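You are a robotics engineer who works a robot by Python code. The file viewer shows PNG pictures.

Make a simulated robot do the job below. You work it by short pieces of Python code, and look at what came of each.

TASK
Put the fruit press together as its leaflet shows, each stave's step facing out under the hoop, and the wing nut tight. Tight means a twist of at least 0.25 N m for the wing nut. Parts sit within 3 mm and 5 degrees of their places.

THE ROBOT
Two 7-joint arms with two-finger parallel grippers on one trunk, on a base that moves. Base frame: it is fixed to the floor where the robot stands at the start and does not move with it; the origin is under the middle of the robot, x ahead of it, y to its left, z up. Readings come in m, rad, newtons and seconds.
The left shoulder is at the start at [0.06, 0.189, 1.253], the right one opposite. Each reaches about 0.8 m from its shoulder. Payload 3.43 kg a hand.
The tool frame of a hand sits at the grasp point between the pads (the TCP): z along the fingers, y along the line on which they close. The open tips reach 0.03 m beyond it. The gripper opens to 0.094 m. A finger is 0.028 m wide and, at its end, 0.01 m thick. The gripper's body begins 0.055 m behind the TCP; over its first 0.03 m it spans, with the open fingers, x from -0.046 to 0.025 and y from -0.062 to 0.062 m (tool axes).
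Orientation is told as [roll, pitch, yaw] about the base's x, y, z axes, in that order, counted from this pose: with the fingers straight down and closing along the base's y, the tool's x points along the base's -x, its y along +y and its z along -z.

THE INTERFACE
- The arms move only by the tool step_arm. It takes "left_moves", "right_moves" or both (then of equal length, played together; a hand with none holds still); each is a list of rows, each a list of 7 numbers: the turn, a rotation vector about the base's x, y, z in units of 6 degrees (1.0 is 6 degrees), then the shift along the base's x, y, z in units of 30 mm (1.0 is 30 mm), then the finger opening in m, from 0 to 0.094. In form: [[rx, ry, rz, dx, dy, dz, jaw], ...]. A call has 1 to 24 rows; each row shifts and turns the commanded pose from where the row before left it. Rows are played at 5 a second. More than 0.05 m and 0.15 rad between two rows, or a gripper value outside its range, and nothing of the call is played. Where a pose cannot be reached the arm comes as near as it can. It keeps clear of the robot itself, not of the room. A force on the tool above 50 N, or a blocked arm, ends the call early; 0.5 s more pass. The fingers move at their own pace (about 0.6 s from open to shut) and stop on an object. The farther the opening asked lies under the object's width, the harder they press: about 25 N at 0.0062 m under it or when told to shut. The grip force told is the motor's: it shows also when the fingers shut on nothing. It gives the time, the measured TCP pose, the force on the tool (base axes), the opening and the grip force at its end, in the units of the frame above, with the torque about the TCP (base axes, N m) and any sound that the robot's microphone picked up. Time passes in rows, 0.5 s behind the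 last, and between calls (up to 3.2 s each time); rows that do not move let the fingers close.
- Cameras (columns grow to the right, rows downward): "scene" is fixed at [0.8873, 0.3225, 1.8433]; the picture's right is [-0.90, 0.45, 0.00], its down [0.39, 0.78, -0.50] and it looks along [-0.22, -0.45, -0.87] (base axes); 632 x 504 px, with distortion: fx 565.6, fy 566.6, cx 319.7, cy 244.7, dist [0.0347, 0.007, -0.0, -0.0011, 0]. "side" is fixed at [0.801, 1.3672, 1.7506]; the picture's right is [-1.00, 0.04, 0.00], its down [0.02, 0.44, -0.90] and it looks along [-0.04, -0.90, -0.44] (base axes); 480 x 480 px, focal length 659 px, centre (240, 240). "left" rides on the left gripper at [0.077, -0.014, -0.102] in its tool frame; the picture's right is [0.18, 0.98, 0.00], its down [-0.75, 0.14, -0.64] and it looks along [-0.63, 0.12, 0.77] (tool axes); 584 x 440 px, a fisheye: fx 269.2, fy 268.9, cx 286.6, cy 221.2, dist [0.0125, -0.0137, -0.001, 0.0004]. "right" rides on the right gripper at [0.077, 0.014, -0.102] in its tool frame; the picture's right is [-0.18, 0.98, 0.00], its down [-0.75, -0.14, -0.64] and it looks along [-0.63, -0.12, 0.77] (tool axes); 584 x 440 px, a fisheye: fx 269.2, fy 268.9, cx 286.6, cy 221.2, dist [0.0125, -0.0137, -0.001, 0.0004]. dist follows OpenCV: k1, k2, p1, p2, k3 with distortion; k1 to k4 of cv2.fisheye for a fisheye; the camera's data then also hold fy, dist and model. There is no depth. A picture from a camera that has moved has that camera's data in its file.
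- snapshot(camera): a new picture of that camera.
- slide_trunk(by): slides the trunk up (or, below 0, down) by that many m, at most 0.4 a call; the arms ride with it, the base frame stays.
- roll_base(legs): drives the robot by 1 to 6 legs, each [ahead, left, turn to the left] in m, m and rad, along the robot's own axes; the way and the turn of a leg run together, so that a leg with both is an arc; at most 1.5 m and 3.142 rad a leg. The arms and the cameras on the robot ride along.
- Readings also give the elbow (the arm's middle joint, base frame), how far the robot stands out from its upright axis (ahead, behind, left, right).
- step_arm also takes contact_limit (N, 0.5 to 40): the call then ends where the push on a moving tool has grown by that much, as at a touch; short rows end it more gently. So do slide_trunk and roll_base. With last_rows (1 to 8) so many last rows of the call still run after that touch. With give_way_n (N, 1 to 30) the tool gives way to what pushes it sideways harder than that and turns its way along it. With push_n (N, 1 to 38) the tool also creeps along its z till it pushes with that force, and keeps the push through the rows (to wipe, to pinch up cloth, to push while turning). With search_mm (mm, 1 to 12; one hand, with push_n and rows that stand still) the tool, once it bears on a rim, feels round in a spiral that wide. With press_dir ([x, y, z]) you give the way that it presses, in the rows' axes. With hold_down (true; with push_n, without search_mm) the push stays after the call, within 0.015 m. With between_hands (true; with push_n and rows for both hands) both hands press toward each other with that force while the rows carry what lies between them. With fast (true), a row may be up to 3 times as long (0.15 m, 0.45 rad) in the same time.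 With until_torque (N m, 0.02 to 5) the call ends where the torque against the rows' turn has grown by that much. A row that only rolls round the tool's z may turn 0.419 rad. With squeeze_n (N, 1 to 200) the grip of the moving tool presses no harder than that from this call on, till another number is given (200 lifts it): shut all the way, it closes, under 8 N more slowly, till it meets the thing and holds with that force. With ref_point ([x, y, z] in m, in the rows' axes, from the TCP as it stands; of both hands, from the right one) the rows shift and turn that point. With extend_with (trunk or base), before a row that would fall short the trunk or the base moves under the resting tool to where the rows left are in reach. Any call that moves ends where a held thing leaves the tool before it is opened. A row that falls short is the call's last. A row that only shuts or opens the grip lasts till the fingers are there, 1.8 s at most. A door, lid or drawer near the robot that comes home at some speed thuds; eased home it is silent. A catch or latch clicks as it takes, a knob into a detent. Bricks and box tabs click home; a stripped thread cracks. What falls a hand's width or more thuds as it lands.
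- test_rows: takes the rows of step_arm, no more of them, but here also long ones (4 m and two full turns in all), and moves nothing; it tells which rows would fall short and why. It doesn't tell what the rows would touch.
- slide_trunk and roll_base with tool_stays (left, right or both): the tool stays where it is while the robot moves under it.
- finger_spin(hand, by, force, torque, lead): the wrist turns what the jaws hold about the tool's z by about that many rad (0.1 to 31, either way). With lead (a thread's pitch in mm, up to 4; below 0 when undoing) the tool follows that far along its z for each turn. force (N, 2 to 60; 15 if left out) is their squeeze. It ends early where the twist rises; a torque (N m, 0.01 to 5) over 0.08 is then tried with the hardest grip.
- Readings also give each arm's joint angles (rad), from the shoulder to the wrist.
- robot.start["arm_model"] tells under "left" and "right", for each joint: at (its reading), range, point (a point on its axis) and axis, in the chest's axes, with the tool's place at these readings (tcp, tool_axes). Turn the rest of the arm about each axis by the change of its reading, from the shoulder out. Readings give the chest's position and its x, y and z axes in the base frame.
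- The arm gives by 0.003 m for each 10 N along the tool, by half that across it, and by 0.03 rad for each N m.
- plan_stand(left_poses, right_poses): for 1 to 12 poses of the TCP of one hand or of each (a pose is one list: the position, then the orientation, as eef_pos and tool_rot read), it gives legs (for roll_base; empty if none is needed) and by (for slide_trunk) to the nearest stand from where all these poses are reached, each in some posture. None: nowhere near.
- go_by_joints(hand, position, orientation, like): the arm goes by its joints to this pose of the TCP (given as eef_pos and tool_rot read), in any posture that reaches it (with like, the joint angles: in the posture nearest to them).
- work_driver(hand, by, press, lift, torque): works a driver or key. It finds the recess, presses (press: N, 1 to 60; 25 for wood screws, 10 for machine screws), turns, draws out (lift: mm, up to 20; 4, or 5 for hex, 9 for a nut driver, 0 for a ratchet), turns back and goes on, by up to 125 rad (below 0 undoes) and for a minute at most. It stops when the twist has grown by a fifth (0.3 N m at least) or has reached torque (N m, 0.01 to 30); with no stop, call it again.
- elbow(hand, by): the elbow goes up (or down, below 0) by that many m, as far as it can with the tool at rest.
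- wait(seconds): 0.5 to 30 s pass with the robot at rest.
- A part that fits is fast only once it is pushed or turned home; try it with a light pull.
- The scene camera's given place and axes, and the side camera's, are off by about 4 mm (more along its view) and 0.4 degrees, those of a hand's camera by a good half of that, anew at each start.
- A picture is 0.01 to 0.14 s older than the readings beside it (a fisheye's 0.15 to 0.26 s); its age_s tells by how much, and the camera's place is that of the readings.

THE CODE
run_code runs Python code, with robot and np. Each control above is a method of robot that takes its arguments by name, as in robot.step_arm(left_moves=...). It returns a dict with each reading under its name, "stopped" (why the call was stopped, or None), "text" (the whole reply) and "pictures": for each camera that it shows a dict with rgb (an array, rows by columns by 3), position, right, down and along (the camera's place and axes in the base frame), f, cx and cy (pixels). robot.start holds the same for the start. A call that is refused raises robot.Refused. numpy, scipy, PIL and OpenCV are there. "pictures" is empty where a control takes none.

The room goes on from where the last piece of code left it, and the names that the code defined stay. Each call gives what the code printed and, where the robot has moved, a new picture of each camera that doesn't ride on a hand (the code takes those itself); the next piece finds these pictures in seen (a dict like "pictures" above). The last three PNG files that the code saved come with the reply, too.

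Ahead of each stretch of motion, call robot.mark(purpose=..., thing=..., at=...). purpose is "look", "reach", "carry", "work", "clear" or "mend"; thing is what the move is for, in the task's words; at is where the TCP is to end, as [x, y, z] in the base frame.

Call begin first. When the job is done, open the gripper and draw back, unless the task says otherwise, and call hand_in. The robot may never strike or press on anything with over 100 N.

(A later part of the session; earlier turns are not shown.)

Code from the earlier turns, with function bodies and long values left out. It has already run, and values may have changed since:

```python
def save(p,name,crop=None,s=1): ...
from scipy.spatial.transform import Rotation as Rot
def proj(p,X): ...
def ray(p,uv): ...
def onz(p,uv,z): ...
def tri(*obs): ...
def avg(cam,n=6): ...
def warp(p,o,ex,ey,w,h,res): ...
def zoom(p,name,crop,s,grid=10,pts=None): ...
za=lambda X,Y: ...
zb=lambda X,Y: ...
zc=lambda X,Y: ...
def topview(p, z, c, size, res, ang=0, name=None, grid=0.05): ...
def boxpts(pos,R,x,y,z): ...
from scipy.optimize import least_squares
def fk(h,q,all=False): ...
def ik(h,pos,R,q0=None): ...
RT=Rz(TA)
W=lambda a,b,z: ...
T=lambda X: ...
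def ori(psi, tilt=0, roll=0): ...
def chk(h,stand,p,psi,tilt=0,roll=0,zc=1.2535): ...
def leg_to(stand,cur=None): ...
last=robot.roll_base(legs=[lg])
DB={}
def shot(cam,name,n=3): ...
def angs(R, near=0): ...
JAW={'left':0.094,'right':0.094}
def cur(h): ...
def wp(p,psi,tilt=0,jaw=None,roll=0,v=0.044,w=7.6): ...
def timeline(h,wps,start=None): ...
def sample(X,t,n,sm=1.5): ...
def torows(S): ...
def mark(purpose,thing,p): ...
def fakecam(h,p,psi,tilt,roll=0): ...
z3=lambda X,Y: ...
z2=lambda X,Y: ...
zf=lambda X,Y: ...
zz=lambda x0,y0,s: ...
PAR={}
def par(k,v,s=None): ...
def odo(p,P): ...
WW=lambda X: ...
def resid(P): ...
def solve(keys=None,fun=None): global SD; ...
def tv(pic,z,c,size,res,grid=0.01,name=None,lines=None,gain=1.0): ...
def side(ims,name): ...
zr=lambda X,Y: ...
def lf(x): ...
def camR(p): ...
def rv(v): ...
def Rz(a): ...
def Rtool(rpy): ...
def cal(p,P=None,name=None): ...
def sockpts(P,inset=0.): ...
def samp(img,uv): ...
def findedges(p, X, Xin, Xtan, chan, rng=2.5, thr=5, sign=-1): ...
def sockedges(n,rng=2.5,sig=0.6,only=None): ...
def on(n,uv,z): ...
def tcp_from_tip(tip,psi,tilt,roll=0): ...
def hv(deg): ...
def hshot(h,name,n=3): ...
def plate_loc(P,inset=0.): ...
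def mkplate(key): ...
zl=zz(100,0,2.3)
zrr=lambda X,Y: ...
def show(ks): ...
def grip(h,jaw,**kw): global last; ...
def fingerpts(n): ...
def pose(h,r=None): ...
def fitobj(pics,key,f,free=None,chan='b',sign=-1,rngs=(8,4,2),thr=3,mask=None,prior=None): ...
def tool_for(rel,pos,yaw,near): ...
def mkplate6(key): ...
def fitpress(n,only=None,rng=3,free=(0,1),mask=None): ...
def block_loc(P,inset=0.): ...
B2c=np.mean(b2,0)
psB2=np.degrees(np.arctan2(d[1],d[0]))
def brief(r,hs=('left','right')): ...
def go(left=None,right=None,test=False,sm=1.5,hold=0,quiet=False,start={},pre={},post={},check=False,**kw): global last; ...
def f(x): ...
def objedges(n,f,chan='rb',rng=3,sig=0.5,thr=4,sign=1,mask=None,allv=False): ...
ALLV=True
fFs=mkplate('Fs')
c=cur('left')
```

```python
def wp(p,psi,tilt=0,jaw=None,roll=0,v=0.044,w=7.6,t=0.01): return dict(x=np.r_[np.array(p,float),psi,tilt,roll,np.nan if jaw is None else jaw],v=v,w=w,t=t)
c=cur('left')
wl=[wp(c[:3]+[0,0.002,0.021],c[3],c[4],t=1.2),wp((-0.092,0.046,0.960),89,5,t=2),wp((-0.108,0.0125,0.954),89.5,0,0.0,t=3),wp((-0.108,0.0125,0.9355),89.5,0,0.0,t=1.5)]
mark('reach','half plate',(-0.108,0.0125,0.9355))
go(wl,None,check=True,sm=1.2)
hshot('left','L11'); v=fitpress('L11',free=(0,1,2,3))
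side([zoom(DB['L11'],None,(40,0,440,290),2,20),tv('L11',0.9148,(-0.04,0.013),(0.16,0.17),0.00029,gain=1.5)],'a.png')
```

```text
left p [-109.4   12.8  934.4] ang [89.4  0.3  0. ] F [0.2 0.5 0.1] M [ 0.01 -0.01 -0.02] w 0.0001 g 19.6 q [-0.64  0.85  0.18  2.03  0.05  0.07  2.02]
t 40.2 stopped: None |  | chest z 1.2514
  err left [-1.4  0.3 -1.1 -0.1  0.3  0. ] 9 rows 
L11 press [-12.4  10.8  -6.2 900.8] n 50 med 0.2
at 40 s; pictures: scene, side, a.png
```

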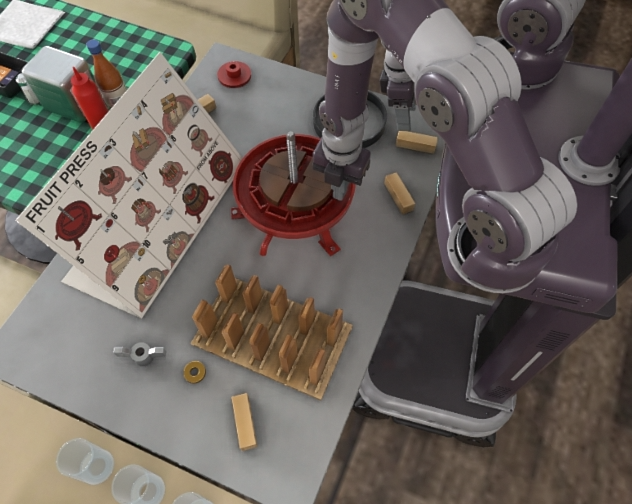

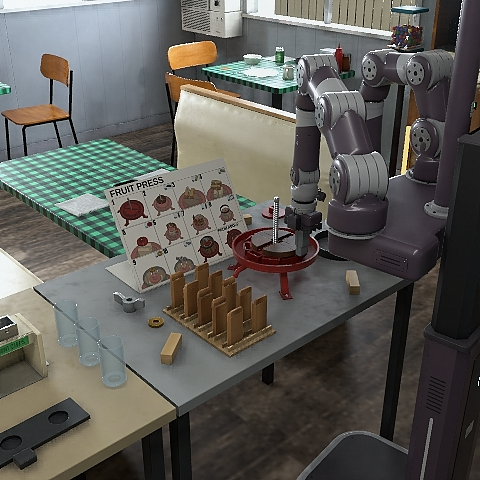

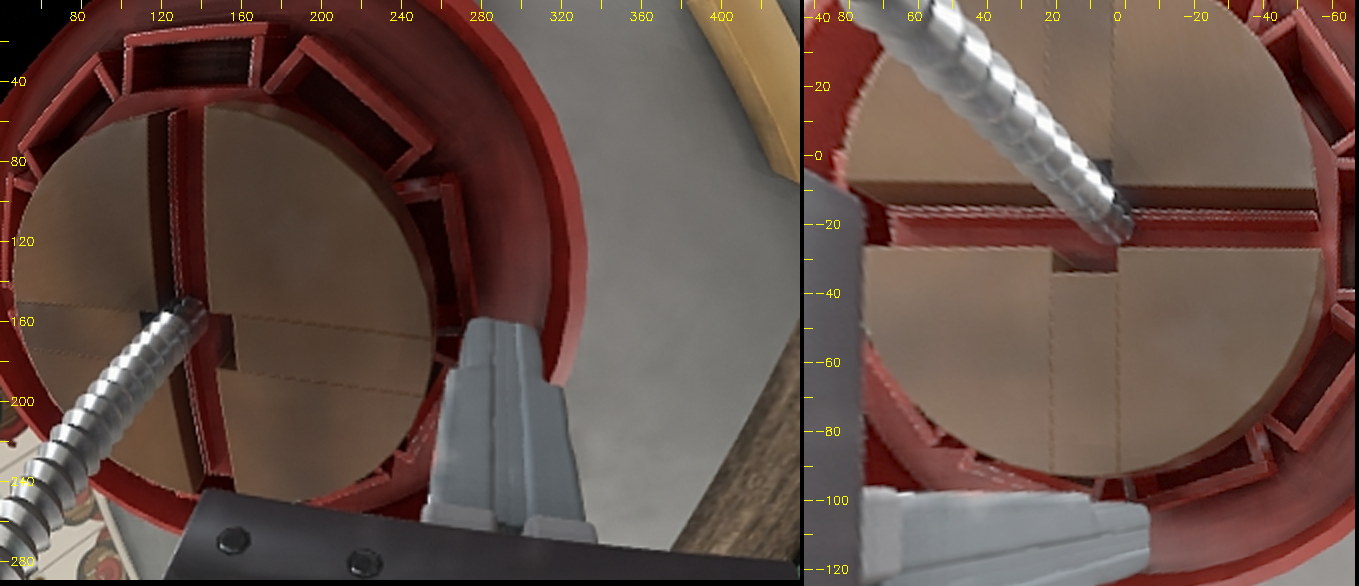

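```python
c=cur('left')
mark('work','half plate',c[:3]+[0.02,0,0])
go([wp(c[:3]+[0.024,-0.0003,0],c[3],c[4],v=0.003)],None,contact_limit=4,sm=0.5)
hshot('left','L12'); v=fitpress('L12',free=(0,1,2,3))
side([zoom(DB['L12'],None,(40,0,440,290),2,20),tv('L12',0.9148,(-0.02,0.013),(0.17,0.17),0.00027,gain=1.5)],'a.png')
```

```text
left p [-87.2  13.1 936.9] ang [89.6  0.2  0.1] F [ 0.2 -0.4  0.3] M [ 0.03 -0.03  0.  ] w 0.0001 g 19.4 q [-0.61  0.88  0.16  1.96  0.02  0.14  2.01]
t 42.8 stopped: stopped in row 9 (left hand): the force on the tool changed by as much as was asked; the commanded pose now lies on the row's line, as far along as the tool got |  | chest z 1.2514
  err left [-1.8  0.6  2.5  0.2 -0.1  0.1] 9 rows 
L12 press [-12.4  11.3  -6.1 899.7] n 48 med 0.31
at 43 s; pictures: scene, side, a.png
```

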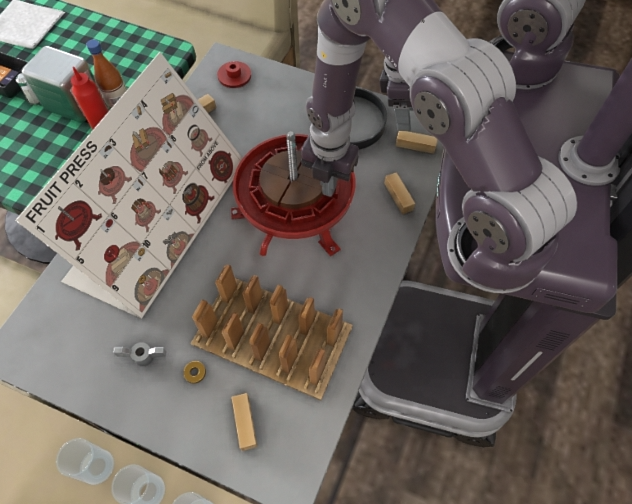

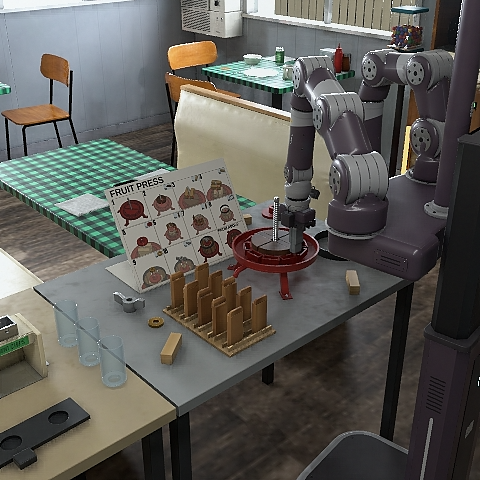

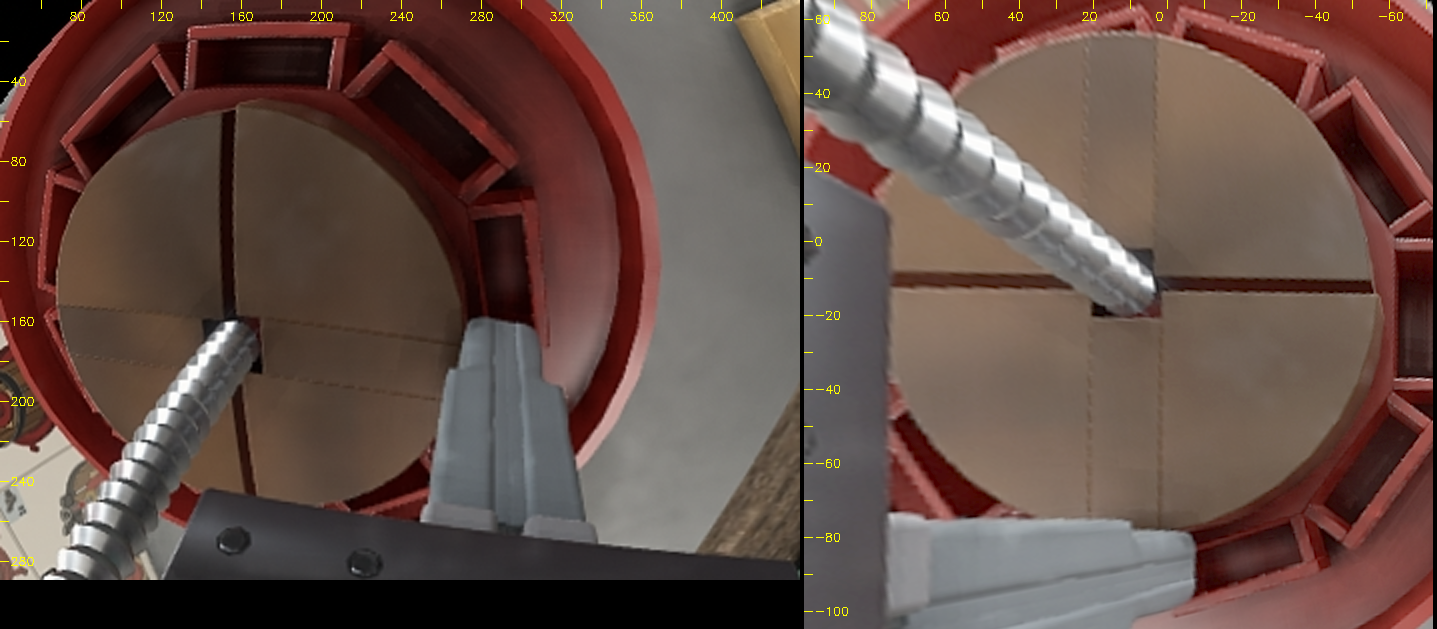

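```python
D_=np.diag([-1.,1,-1])
def tolean(psi,tilt,roll):
    R=ori(psi,tilt,roll); u=-R[:,2]; ax=np.cross([0,0,1.],u); s=np.linalg.norm(ax); v=ax/s*np.arcsin(min(s,1)) if s>1e-9 else np.zeros(3)
    M=rv(v).T@R@D_; y=np.degrees(np.arctan2(M[1,0],M[0,0])); return (y-psi+180)%360-180+psi,np.degrees(v[0]),np.degrees(v[1])
def fromlean(y,vx,vy): return angs(rv(np.radians([vx,vy,0]))@Rz(np.radians(y))@D_,y)
def timeline(h,wps,start=None):
    x0=np.array(cur(h) if start is None else start,float); x0[6]=JAW[h]; x0[3:6]=tolean(*x0[3:6]); X=[x0]; t=[0.]
    for q in wps:
        x=q['x'].copy(); x[3:6]=tolean(*x[3:6])
        if np.isnan(x[6]): x[6]=X[-1][6]
        d=x-X[-1]; dt=max(np.linalg.norm(d[:3])/q['v'],np.linalg.norm(d[3:6])/q['w'],q.get('t',0.01))
        X.append(x); t.append(t[-1]+dt)
    return np.array(X),np.array(t)
def sample(X,t,n,sm=1.5):
    tt=t/t[-1]*(n-sm); out=[]
    for k in range(n+1):
        s=np.linspace(k-sm,k,31); x=np.array([np.interp(s,tt,X[:,j]).mean() for j in range(7)]); x[3:6]=fromlean(*x[3:6]); out.append(x)
    return np.array(out)
print(fromlean(*tolean(-44,-20,3)))
B1c=np.mean([PAR['pb1'+k] for k in'abcd'],0); d=PAR['pb1a']+PAR['pb1b']-PAR['pb1c']-PAR['pb1d']; psB1=np.degrees(np.arctan2(d[1],d[0])); print(B1c,psB1)
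tip=B1c-hv(psB1)*0.025; tip[2]=0.8125; gB1=tcp_from_tip(tip,psB1,-20)
c=cur('left')
wl=[wp(c[:3]+[-0.012,0,0.012],c[3],0,t=1),wp((-0.15,-0.005,0.965),45,0,0.03),wp(gB1+[0.01,0.005,0.06],psB1,-20,0.05)]
go(wl,None,test=True); go(wl+[wp(gB1,psB1,-20)],None,test=True);
```

```text
(np.float64(-43.99999999999997), np.float64(-19.99999999999999), np.float64(2.999999999999998))
[-0.2076 -0.0987  0.8288] -44.325702050076465
21 rows: left hand would fall short: row 12, 13, 14, 15, 16, 17, 18, 19, 20, 21 (row 12: the arm would meet the robot's body; short by 0.006 m and 0.087 rad; the last pose is in reach with the trunk moved by -0.25 m; with extend_with the robot looks for a place from which the rows are in reach)
22 rows: left hand would fall short: row 12, 13, 14, 15, 16, 17, 18, 19 (row 12: the arm would meet the robot's body; short by 0.009 m and 0.14 rad; the last pose is in reach with the trunk moved by -0.3 m; with extend_with the robot looks for a place from which the rows are in reach)
at 43 s; pictures: scene, side
```

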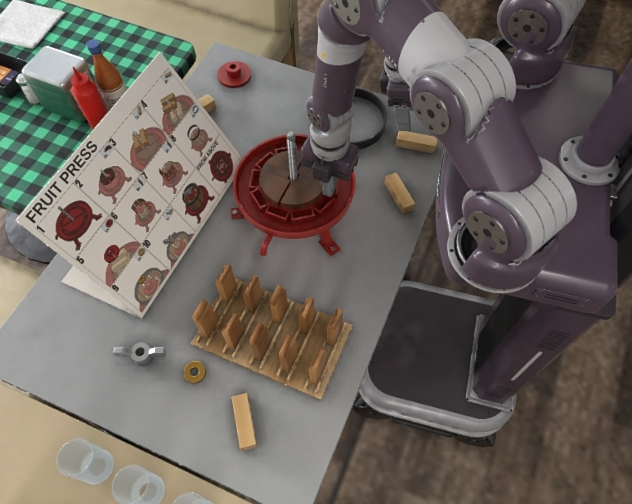

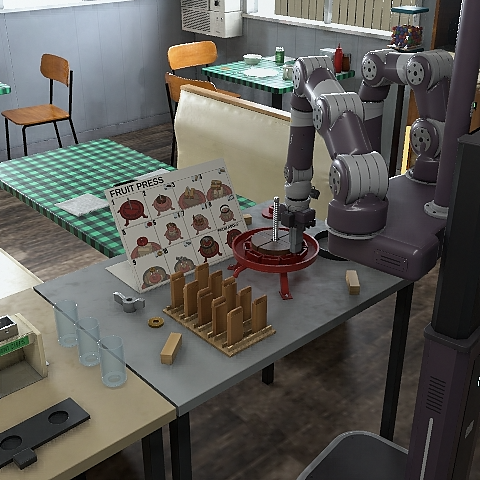

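```python
def mkblock(key):
    def f(P,inset=0.):
        v=P[key]; a,b,yaw,z=v[:4]; L=block_loc(P,inset); M=Rz(yaw) if len(v)==4 else Rz(yaw)@rv([v[4],v[5],0])
        return np.c_[L,np.zeros(len(L))]@M.T+np.array([a,b,z])
    return f
fB=mkblock('B'); PAR['B']=np.array([B2c[0],B2c[1],np.radians(psB2),0.830])
hshot('right','R8'); x=fitobj(['R8'],'B',fB,[0,1,2],'r',1,(5,3,2),5); 
def fitdims(n):
    e=objedges(n,fB,'r',2,0.5,5,1); c=cal(n); P=dict(PAR)
    def res(x):
        P['B']=np.r_[x[:3],PAR['B'][3]]; P['blk']=x[3:]; return ((proj(c,WW(fB(P)[e[2]]))-e[3])*e[4]).sum(1)
    r=least_squares(res,np.r_[PAR['B'][:3],PAR['blk']],x_scale=1e-3,loss='cauchy'); print('dims',np.round(r.x*1000,1)); return r.x
xx=fitdims('R8')
B2c=np.r_[xx[:2],0]; psB2=np.degrees(xx[2])
tip=B2c+hv(psB2)*0.028; tip[2]=0.8105; gB2=tcp_from_tip(tip,psB2,11)
B3c=np.mean([PAR['pb3'+k] for k in'abcd'],0); d=PAR['pb3c']+PAR['pb3d']-PAR['pb3a']-PAR['pb3b']; psB3=np.degrees(np.arctan2(d[1],d[0])); print(B3c,psB3)
tip=B3c+hv(psB3)*0.028; tip[2]=0.8105; gB3=tcp_from_tip(tip,psB3,11)
c=cur('left')
wl=[wp(c[:3]+[-0.014,0,0.015],c[3],0,t=1),wp((-0.125,0.08,1.0),60,2,0.02),wp((-0.11,0.37,1.0),-25,8,0.05),wp(gB3+[0,0.003,0.075],psB3,11,0.054)]
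wr=[wp(gB2+[0,0,0.03],psB2,11,0.054),wp(gB2,psB2,11)]
mark('reach','block',gB2)
go(wl,wr,check=True)
grip('right',0.0)
hshot('right','R9'); hshot('left','L13')
side([zoom(DB['L13'],None,(100,0,480,290),2,20),zoom(DB['R9'],None,(100,0,480,290),2,20)],'a.png')
```

```text
B [-198.7 -249.3  126.7  830. ] n 18 med 0.1 in 1.0
dims [-198.6 -249.4  153.    89.    28.2]
[-0.1148  0.4665  0.8305] -53.236836794865035
left p [-93.  442.7 915.8] ang [-53.2  11.3   0.1] F [-1.1  0.  -0.8] M [-0.04 -0.05  0.  ] w 0.0536 g 0.1 q [ 0.48  0.99  0.2   1.65 -0.58  0.36 -1.  ]
right p [-163.2 -244.5  841.4] ang [ 8.6 11.  -0.1] F [-0.6  0.  -0.5] M [-0.01  0.02  0.02] w 0.053 g 0.1 q [ 0.31  0.47  1.4   1.36 -0.56  0.11  0.24]
t 48.3 stopped: None |  | chest z 1.2512
  err left [1.6 0.3 0.9 0.1 0.3 0.1] 22 rows 
  err right [ 2.1 -0.2  1.5 -0.1  0.  -0.1] 22 rows 
right p [-164.  -244.3  841.2] ang [ 8.7 11.2  0.1] F [-0.5 -0.3 -0.1] M [-0.01  0.05  0.04] w 0.0269 g 24.7 q [ 0.31  0.47  1.4   1.36 -0.56  0.12  0.24]
t 49.3 stopped: None |  | chest z 1.2512
at 49 s; pictures: scene, side, a.png
```

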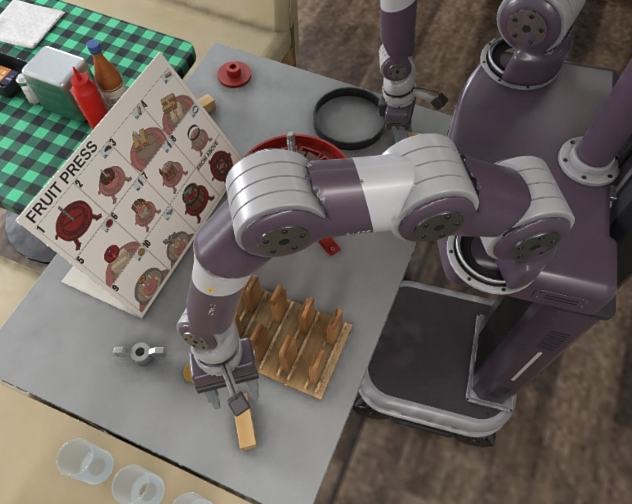

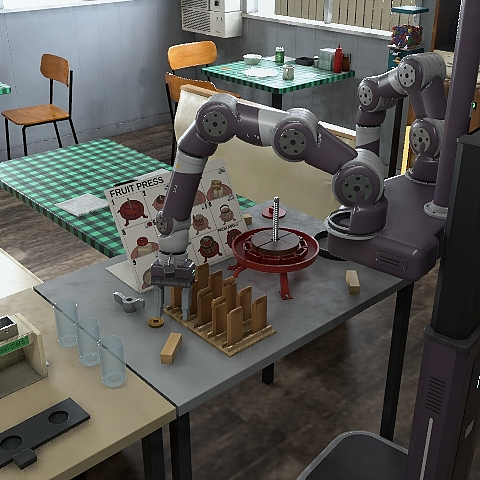

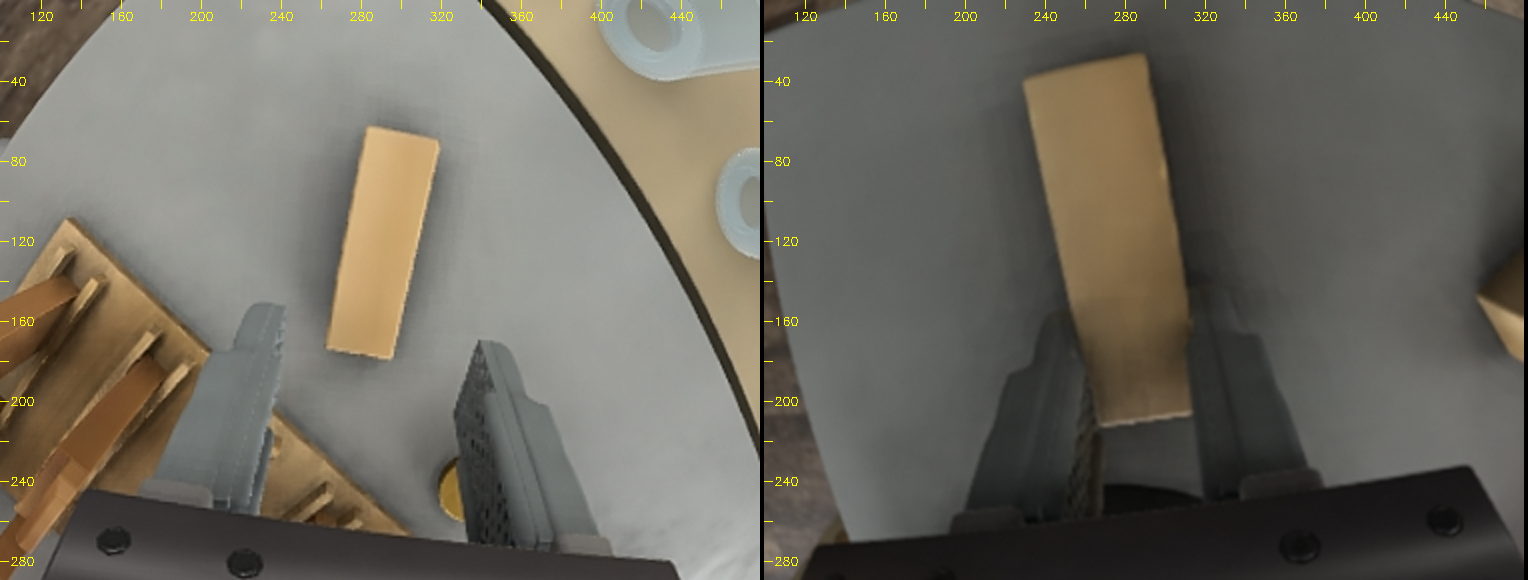

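```python
def getrel(h,x):
    p,R=pose(h); M=Rz(x[2]) if len(x)==4 else Rz(x[2])@rv([x[4],x[5],0])
    return (R.T@(np.array([x[0],x[1],x[3]])-p),R.T@M)
def predict(h,rel,yaw0):
    p,R=pose(h); X=p+R@rel[0]; e=Rot.from_matrix(Rz(yaw0).T@R@rel[1]).as_rotvec(); return np.array([X[0],X[1],yaw0+e[2],X[2],e[0],e[1]])
PAR['blk']=np.array([0.0895,0.028])
PAR['B']=np.array([B3c[0],B3c[1],np.radians(psB3),0.830]); x3=fitobj(['L13'],'B',fB,[0,1,2],'rb',1,(6,4,2),5); x3=fitobj(['L13'],'B',fB,[0,1,2],'r',1,(2,2),5); fitdims('L13')
psB3=np.degrees(x3[2]); tip=np.r_[x3[:2],0.8105]+hv(psB3)*0.028; gB3=tcp_from_tip(tip,psB3,11)
PAR['B']=np.array([*xx[:3],0.830]); x2=fitobj(['R9'],'B',fB,[0,1,2],'r',1,(6,4,2),5); fitdims('R9')
relB=getrel('right',x2); print(relB[0])
PC=np.array([-0.0115,0.0132,-0.008,0.9005])
pB,aB=tool_for(relB,[PC[0],PC[1]-0.025,PC[3]+0.0143+0.028],PC[2],0); print(pB,aB)
pre=pB+[0.003,-0.012,0.013]; c=cur('right')
wr=[wp(c[:3]+[0,0,0.05],c[3],11),wp((-0.10,-0.21,0.972),5,11),wp(pre+[0.003,-0.085,0.008],aB[0],11),wp(pre,aB[0],aB[1],v=0.03)]
wl=[wp(gB3+[0,0,0.03],psB3,11,0.054),wp(gB3,psB3,11)]
mark('carry','block',pB)
go(wl,wr,check=True)
hshot('right','R10'); PAR['B']=predict('right',relB,0); print(PAR['B'])
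x=fitobj(['R10'],'B',fB,None,'g',1,(4,2,2),3,prior=(PAR['B'].copy(),np.array([.003,.003,.03,.001,.01,.01])))
v=fitpress('R10',free=(0,1,2,3)); c6=cal('R10')
zoom(DB['R10'],'a.png',(120,0,520,290),2.5,20,pts=np.r_[proj(c6,WW(fB(PAR)))]);
```

```text
B [-114.6  468.4 -924.9  830. ] n 24 med 0.2 in 1.0
B [-114.4  468.2 -923.8  830. ] n 23 med 0.32 in 0.87
dims [-114.5  468.5 -935.6   88.8   27.4]
B [-197.2 -249.4  160.4  830. ] n 15 med 0.15 in 0.73
dims [-197.3 -249.6  149.2   88.1   27.7]
[ 0.0308 -0.      0.0175]
[ 0.0221 -0.0123  0.954 ] (np.float64(-0.9543088945948455), np.float64(11.229972784564145), np.float64(0.05729577951308168))
left p [-94.7 440.7 839.8] ang [-53.1  11.2  -0.2] F [-0.  -0.5 -0.1] M [ 0.01  0.01 -0.03] w 0.0536 g 0.1 q [ 0.48  1.18  0.27  1.47 -0.72  0.3  -0.85]
right p [ 24.2 -25.  964.4] ang [-0.9 10.9  0.1] F [ 0.2  0.7 -1.3] M [-0.01 -0.01  0.01] w 0.0269 g 24.5 q [-0.26  0.78  0.49  1.32  0.11  0.73  0.33]
t 52.3 stopped: None |  | chest z 1.2529
  err left [-0.7 -0.6 -0.1 -0.2  0.2 -0.2] 12 rows 
  err right [-0.9 -0.6 -2.6  0.  -0.3  0.1] 12 rows 
[-0.0094 -0.0245 -0.0074  0.953  -0.001  -0.005 ]
B [-11.7 -24.3 -11.5 953.6  -2.7  -5.8] n 23 med 0.19 in 0.87
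R10 press [-12.7  13.9  -5.4 900.8] n 46 med 0.14
at 52 s; pictures: scene, side, a.png
```

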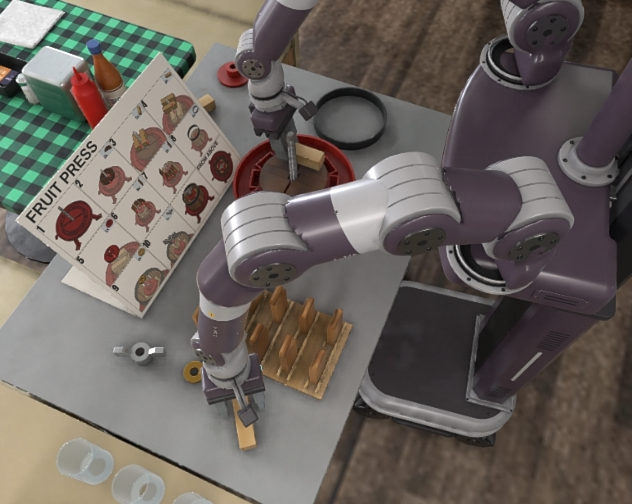

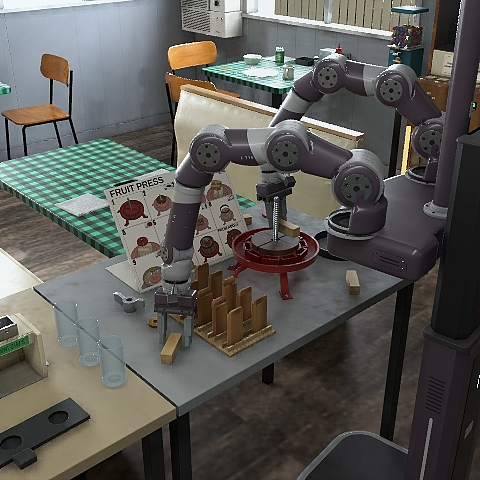

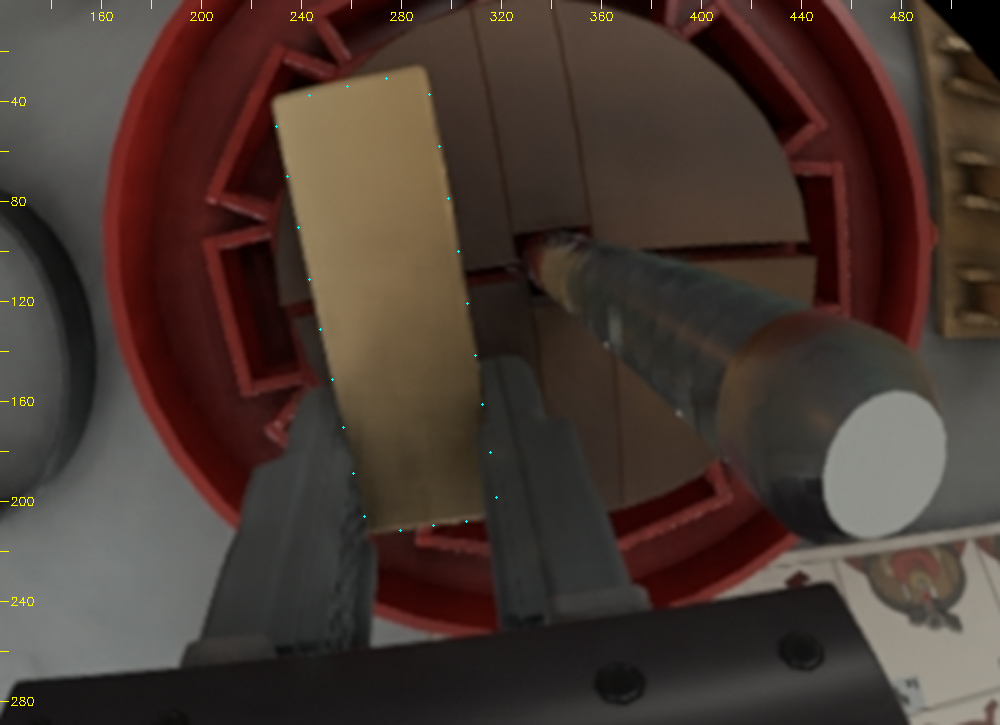

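```python
def setdown(h,d,dyaw=0,down=0.01,over=0.004,lim=4,above=0.004):
    c=cur(h); d=np.array([d[0],d[1],0]); w=[]
    if np.linalg.norm(d)>0.0003 or abs(dyaw)>0.2: w.append(wp(c[:3]+d+[0,0,-max(down-above,0)],c[3]+dyaw,c[4],roll=c[5],v=0.005))
    w.append(wp(c[:3]+d+[0,0,-down-over],c[3]+dyaw,c[4],roll=c[5],v=0.003))
    return go(**{h:w},contact_limit=lim,sm=0.6)
def blockcheck(h,n,rel,yaw0,crop=(120,0,520,290)):
    hshot(h,n); PAR['B']=predict(h,rel,yaw0)
    x=fitobj([n],'B',fB,None,'g',1,(4,2,2),3,prior=(PAR['B'].copy(),np.array([.003,.003,.03,.001,.01,.01])))
    v=fitpress(n,free=(0,1,2,3),rng=4); 
    print('block rel. press',np.round(Rz(-v[2])@np.array([x[0]-v[0],x[1]-v[1],x[3]-v[3]])*1000,1),'yaw',np.round(np.degrees(x[2]-v[2]),2))
    zoom(DB[n],'a.png',crop,2.2,20,pts=np.r_[proj(cal(n),WW(fB(PAR)))]); return x,v
setdown('right',(-0.0009,0.0133),0.3,0.0106)
x,v=blockcheck('right','R11',relB,0)
```

```text
right p [ 25.1 -10.  952.5] ang [-0.9 11.1  0.2] F [-0.1  0.5  0. ] M [-0.03 -0.01 -0.01] w 0.0269 g 24.6 q [-0.29  0.83  0.48  1.28  0.12  0.74  0.35]
t 54.4 stopped: stopped in row 7 (right hand): the force on the tool changed by as much as was asked; the commanded pose now lies on the row's line, as far along as the tool got |  | chest z 1.2529
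  err right [ 1.8  1.7  2.7 -0.3  0.1  0.1] 7 rows 
B [ -9.7 -11.3  -4.1 942.7  -4.6  -4.3] n 22 med 0.2 in 0.95
R11 press [-11.2  13.1  -6.7 901.1] n 44 med 0.13
block rel. press [  1.6 -24.4  41.6] yaw 0.15
at 54 s; pictures: scene, side, a.png
```

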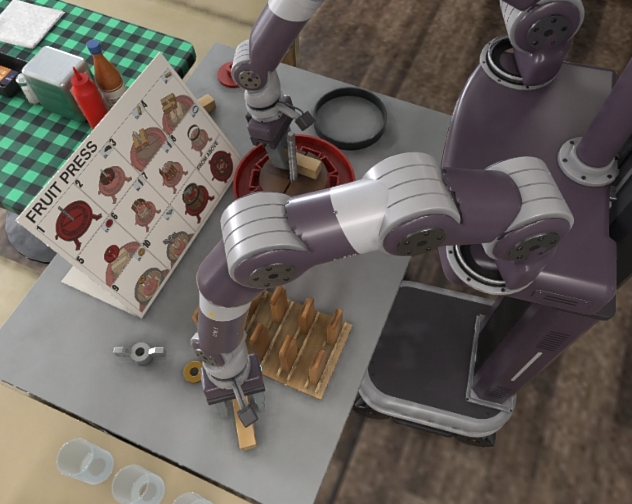

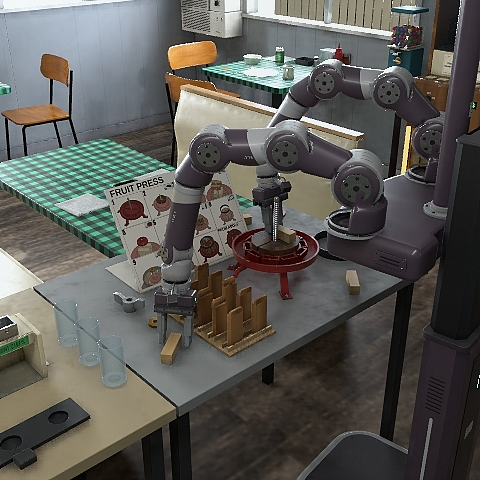

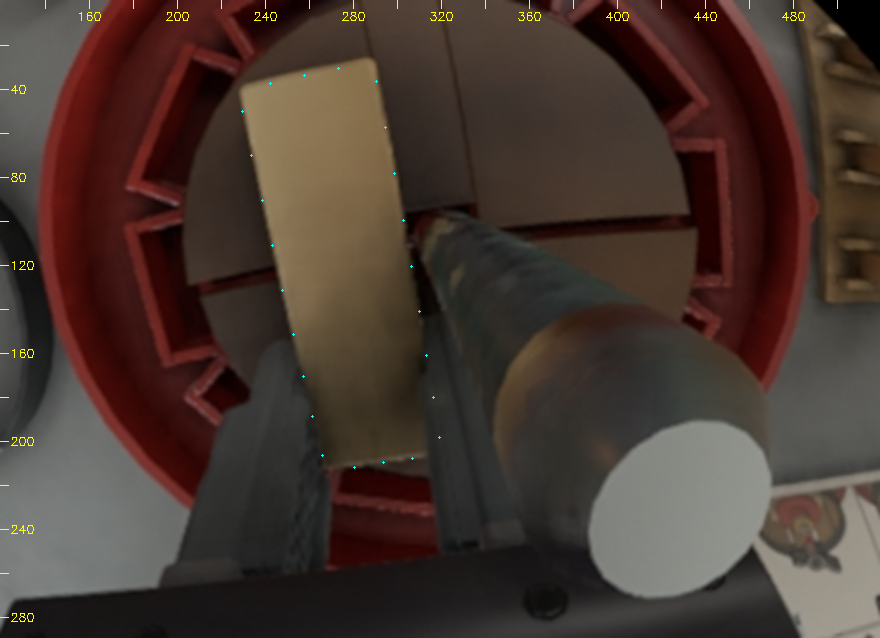

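```python
def nudge(h,d,dyaw=0,t=1.5,**kw):
    c=cur(h); return go(**{h:[wp(c[:3]+np.array(d),c[3]+dyaw,c[4],roll=c[5],t=t)]},sm=0.5,**kw)
nudge('right',(-0.0018,-0.0006,0))
x,v=blockcheck('right','R12',relB,0)
```

```text
right p [ 23.4 -11.9 955.1] ang [-0.8 11.3  0.2] F [0.6 1.  1.2] M [-0.04  0.11  0.02] w 0.0269 g 24.9 q [-0.29  0.82  0.48  1.29  0.12  0.73  0.35]
t 55.2 stopped: None |  | chest z 1.2529
  err right [ 0.  -1.3  2.6  0.2  0.2 -0.1] 2 rows 
B [ -9.5 -11.8  -2.8 943.4  -0.5   1. ] n 21 med 0.14 in 0.95
R12 press [-11.7  13.2  -5.3 900.6] n 47 med 0.11
block rel. press [  2.3 -25.   42.8] yaw 0.14
at 55 s; pictures: scene, side, a.png
```

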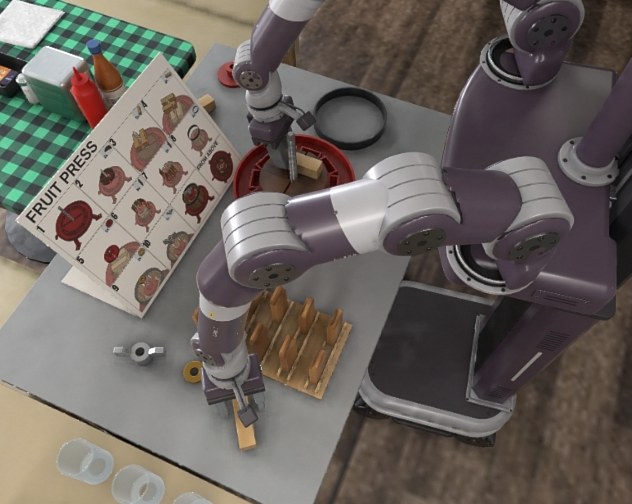

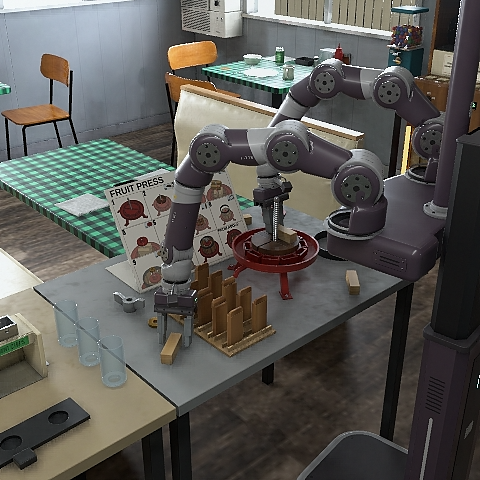

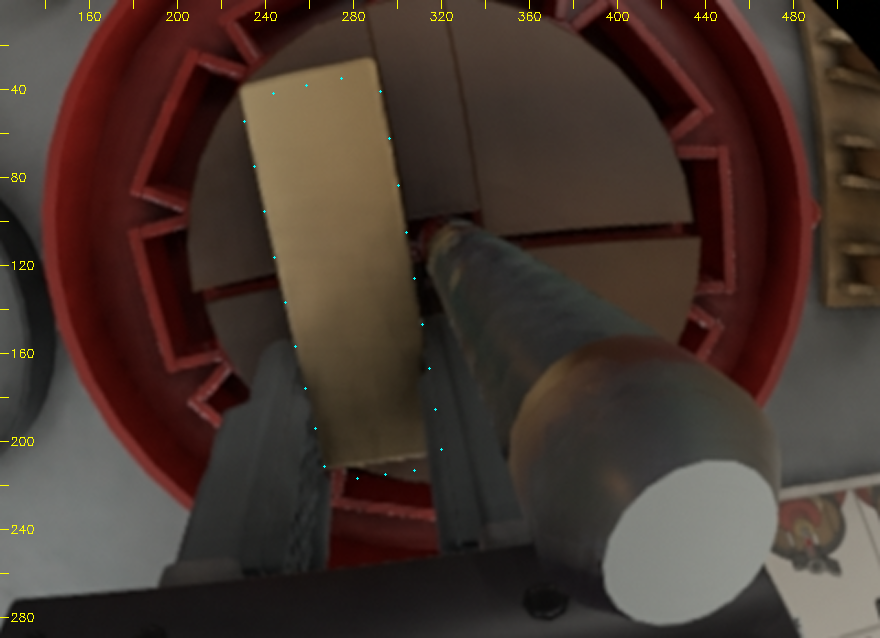

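```python
def campose(n):
    c=cal(n); return T(c['position']),RT.T@camR(c).T
def getrelc(n,x):
    p,R=campose(n); M=Rz(x[2]) if len(x)==4 else Rz(x[2])@rv([x[4],x[5],0])
    return (R.T@(np.array([x[0],x[1],x[3]])-p),R.T@M)
def predictc(n,rel,yaw0):
    p,R=campose(n); X=p+R@rel[0]; e=Rot.from_matrix(Rz(yaw0).T@R@rel[1]).as_rotvec(); return np.array([X[0],X[1],yaw0+e[2],X[2],e[0],e[1]])
def blockcheck(h,n,rel,yaw0,crop=(120,0,520,290),take=True,pic=True):
    if take: hshot(h,n)
    PAR['B']=predictc(n,rel,yaw0)
    x=fitobj([n],'B',fB,None,'g',1,(6,3,2),3,prior=(PAR['B'].copy(),np.array([.01,.01,.03,.001,.01,.01])))
    v=fitpress(n,free=(0,1,2,3),rng=4); 
    print('block rel. press',np.round(Rz(-v[2])@np.array([x[0]-v[0],x[1]-v[1],x[3]-v[3]])*1000,1),'yaw',np.round(np.degrees(x[2]-v[2]),2))
    if pic: zoom(DB[n],'a.png',crop,2.2,20,pts=np.r_[proj(cal(n),WW(fB(PAR)))])
    return x,v
relBc=getrelc('R9',x2)
for n in('R11','R12'): blockcheck('right',n,relBc,0,take=False,pic=False)
```

```text
B [ -6.7 -11.1  -6.2 944.   -0.8  -3. ] n 21 med 0.05 in 0.95
R11 press [-11.2  13.1  -6.7 901.1] n 44 med 0.13
block rel. press [  4.6 -24.2  42.9] yaw 0.03
B [ -9.2 -11.9  -9.8 943.1  -1.1   2.3] n 22 med 0.12 in 0.91
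R12 press [-11.7  13.2  -5.3 900.6] n 47 med 0.11
block rel. press [  2.6 -25.1  42.5] yaw -0.26
at 55 s; pictures: none, as the robot has not moved
```

```python
def block_loc(P,inset=0.):
    L,Wd=P['blk']/2; t=np.linspace(-.9,.9,9)*L; u=np.linspace(-.6,.6,5)*Wd; L=L-inset; Wd=Wd-inset
    return np.r_[np.c_[t,np.full(9,Wd)],np.c_[t,np.full(9,-Wd)],np.c_[np.full(5,L),u],np.c_[np.full(5,-L),u]]
PAR['B']=np.array([*xx[:3],0.830]); fitobj(['R8'],'B',fB,[0,1,2],'r',1,(6,4,2),5); fitdims('R8')
x2=fitobj(['R9'],'B',fB,[0,1,2],'r',1,(6,4,2),5); fitdims('R9'); x2=fitobj(['R9'],'B',fB,None,'r',1,(2,2),5)
PAR['B']=x3.copy(); fitobj(['L13'],'B',fB,None,'r',1,(6,4,2),5); fitdims('L13')
relBc=getrelc('R9',x2)
for n in('R10','R11','R12'): blockcheck('right',n,relBc,0,take=False)
```

```text
B [-201.1 -249.7  139.5  830. ] n 28 med 0.09 in 1.0
dims [-201.1 -249.7  139.6   89.3   27.9]
B [-200.3 -249.9  156.6  830. ] n 26 med 0.4 in 0.62
dims [-200.6 -250.1  153.5   88.7   27.6]
B [-200.4 -250.1  153.7  828.9] n 26 med 0.19 in 0.88
B [-114.3  468.2 -932.4  828.8] n 28 med 0.15 in 0.93
dims [-114.3  468.2 -931.5   89.7   27.6]
B [-12.6 -24.  -11.1 955.7   1.5  -8. ] n 30 med 0.11 in 0.93
R10 press [-12.7  13.9  -5.4 900.8] n 46 med 0.13
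block rel. press [  0.3 -37.9  54.8] yaw -0.32
B [-10.5 -11.1 -10.6 944.2  -0.6  -7.3] n 29 med 0.1 in 1.0
R11 press [-11.2  13.1  -6.7 901.1] n 44 med 0.13
block rel. press [  0.9 -24.2  43.1] yaw -0.22
B [-12.8 -11.8 -10.8 943.6  -0.7  -1.7] n 29 med 0.1 in 0.93
R12 press [-11.7  13.2  -5.3 900.6] n 47 med 0.11
block rel. press [ -1.  -25.1  43. ] yaw -0.31
at 55 s; pictures: a.png
```

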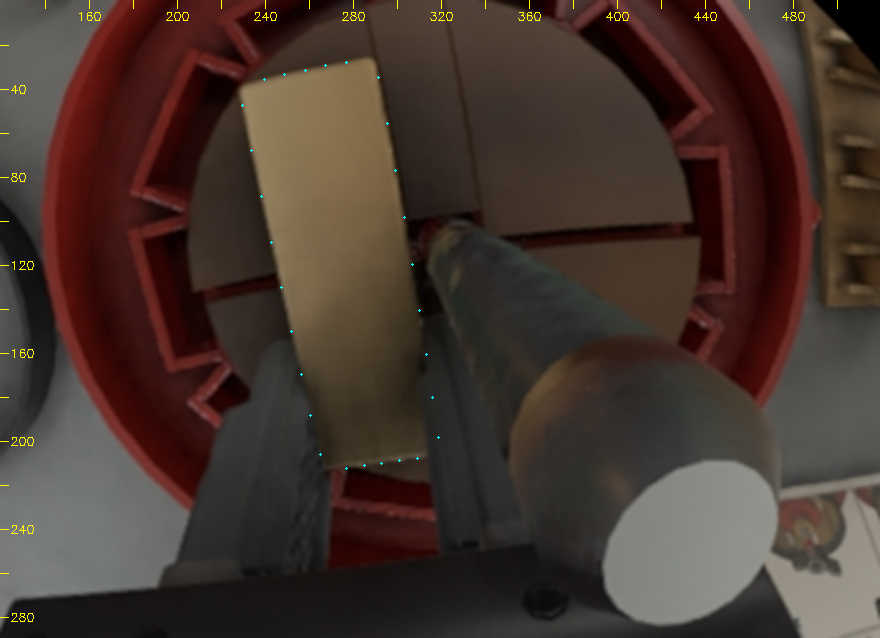

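```python
def grip2(l,r):
    global last
    last=robot.step_arm(left_moves=[[0]*6+[l]],right_moves=[[0]*6+[r]]); JAW['left']=l; JAW['right']=r; brief(last)
mark('clear','block',cur('right')[:3])
grip2(0.0,0.038)
hshot('left','L14'); PAR['B']=x3.copy(); x3h=fitobj(['L14'],'B',fB,[0,1,2],'r',1,(7,4,2),5); x3h=fitobj(['L14'],'B',fB,None,'r',1,(2,2),5)
relB=getrel('left',x3h); relBc=getrelc('L14',x3h); print(relB[0])
assert 0.025<last['left_gripper_width']<0.029
PC=np.array([-0.0115,0.0125,-0.007,0.9005])
pB,aB=tool_for(relB,[PC[0],PC[1]+0.025,PC[3]+0.0143+0.028],PC[2],0); print(pB,aB)
pre=pB+[0.003,0.012,0.013]; c=cur('left'); cr=cur('right')
wl=[wp(c[:3]+[0,0,0.06],c[3],11),wp(c[:3]+[0.02,-0.03,0.14],c[3]+10,11),wp(pre+[0.003,0.10,0.015],aB[0],11),wp(pre,aB[0],aB[1],v=0.03)]
tip=B1c+hv(psB1)*0.028; tip[2]=0.8105; gB1=tcp_from_tip(tip,psB1,11)
wr=[wp(cr[:3]+[0.006,0,0.035],cr[3],11,v=0.03),wp((0.025,-0.11,1.0),-8,11),wp((-0.12,-0.16,0.985),-35,11,0.05),wp(gB1+[0.003,-0.003,0.07],psB1,11,0.054)]
mark('carry','block',pB)
go(wl,wr,check=True)
x,v=blockcheck('left','L15',relBc,0,crop=(60,0,460,290))
hshot('right','R13')
```

```text
left p [-94.6 440.9 840.1] ang [-53.1  11.1   0.1] F [-1.1  0.4 -0.2] M [-0.04 -0.03  0.01] w 0.0268 g 25.4 q [ 0.48  1.18  0.26  1.47 -0.71  0.3  -0.86]
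right p [ 21.8 -11.5 952.8] ang [-0.8 10.8 -0. ] F [-0.2 -0.1 -0.1] M [ 0.01  0.01 -0.01] w 0.0381 g 0.0 q [-0.29  0.82  0.49  1.3   0.12  0.72  0.35]
t 56.5 stopped: None |  | chest z 1.2529
B [-115.3  468.2 -927.5  830. ] n 23 med 0.15 in 0.83
B [-115.4  467.8 -927.5  831.9] n 26 med 0.2 in 0.92
[ 0.0317 -0.0004  0.0146]
[0.0224 0.0377 0.951 ] (np.float64(-0.38731318490692956), np.float64(11.058085446024892), np.float64(0.05729577951308242))
left p [ 24.6  49.7 963. ] ang [-0.4 11.2  0. ] F [-0.3 -0.2 -0.2] M [-0.01 -0.03  0.02] w 0.0268 g 25.4 q [-0.4   1.03  0.12  1.38  0.06  0.8   0.2 ]
right p [-180.4 -125.5  908.7] ang [-44.   11.1  -0.1] F [-0.  -0.4 -1. ] M [ 0.02 -0.01 -0.01] w 0.054 g 0.1 q [-0.1   0.03  1.5   1.61  1.02  0.19 -0.01]
t 60.7 stopped: None |  | chest z 1.2512
  err left [-0.9  0.  -1.   0.   0.2  0. ] 15 rows 
  err right [ 0.1 -0.2 -1.2  0.3  0.1 -0.1] 15 rows 
B [ -9.8  50.   -8.  953.9   1.1  -0.9] n 29 med 0.07 in 0.93
L15 press [-12.4  14.6  -8.  901.1] n 59 med 0.21
block rel. press [ 2.3 35.4 52.9] yaw -0.0
at 61 s; pictures: scene, side, a.png
```

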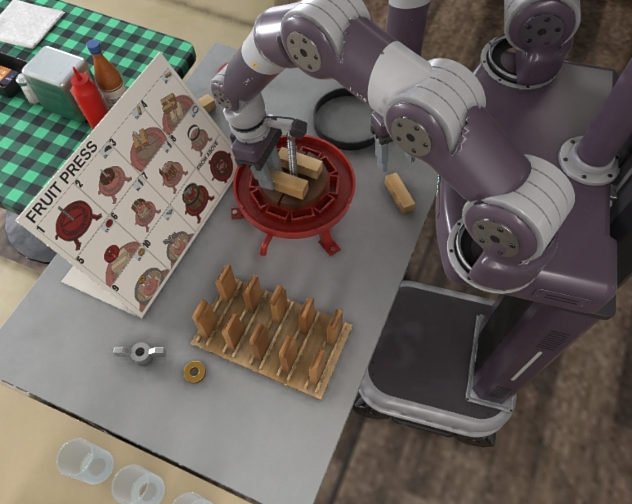

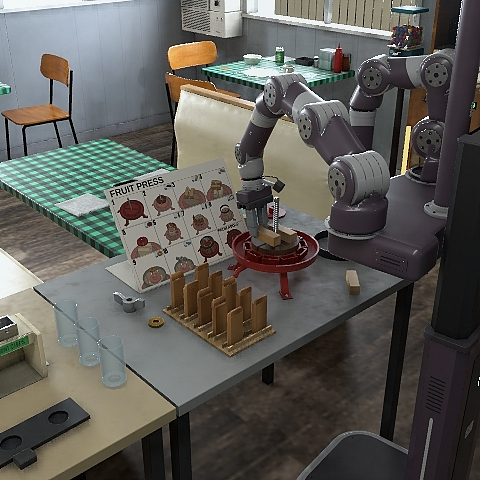

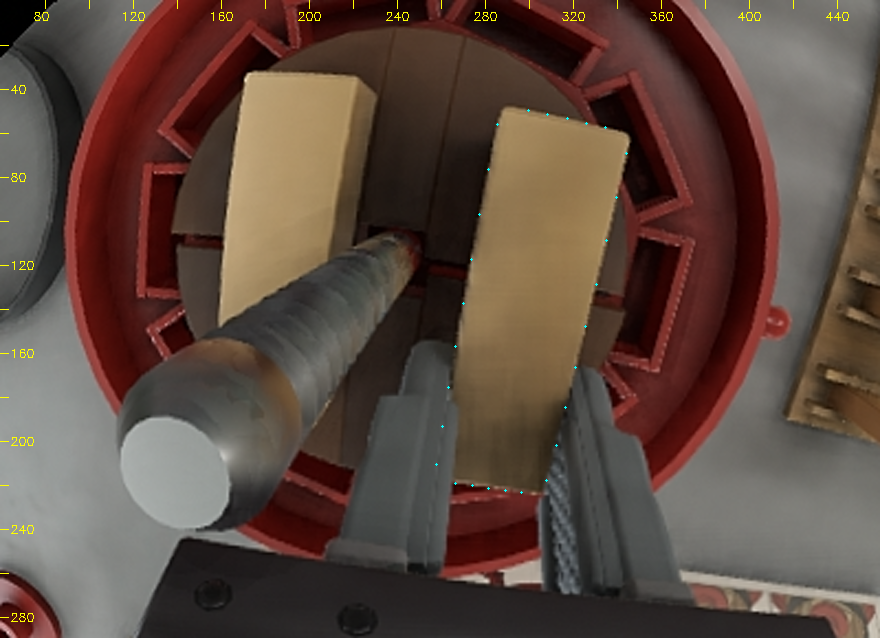

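```python
setdown('left',(-0.0024,-0.0104),0,0.0102)
x,v=blockcheck('left','L16',relBc,0,crop=(60,0,460,290))
PAR['B']=np.array([v[0]-0.001,v[1]-0.025,v[2],v[3]+0.0428]); y=fitobj(['L16'],'B',fB,[0,1,2],'g',1,(4,2,2),3); print('first block rel',np.round((y-v)*1000,1))
```

```text
left p [ 20.7  39.7 954.4] ang [-0.4 11.2  0. ] F [-0.1  0.3  0.5] M [-0.02  0.01 -0.01] w 0.0268 g 25.3 q [-0.42  1.05  0.13  1.36  0.07  0.79  0.22]
t 62.6 stopped: stopped in row 6 (left hand): the force on the tool changed by as much as was asked; the commanded pose now lies on the row's line, as far along as the tool got |  | chest z 1.2512
  err left [-1.4  0.4  5.6  0.   0.   0. ] 6 rows 
B [-12.4  38.  -10.4 944.9  -0.1  -1.2] n 31 med 0.11 in 0.94
L16 press [-11.9  13.5  -5.2 902. ] n 64 med 0.2
block rel. press [-0.6 24.5 42.9] yaw -0.3
B [-13.6 -11.6 -12.5 944.8] n 22 med 0.27 in 0.77
first block rel [ -1.6 -25.1  -7.3  42.8]
at 63 s; pictures: scene, side, a.png
```

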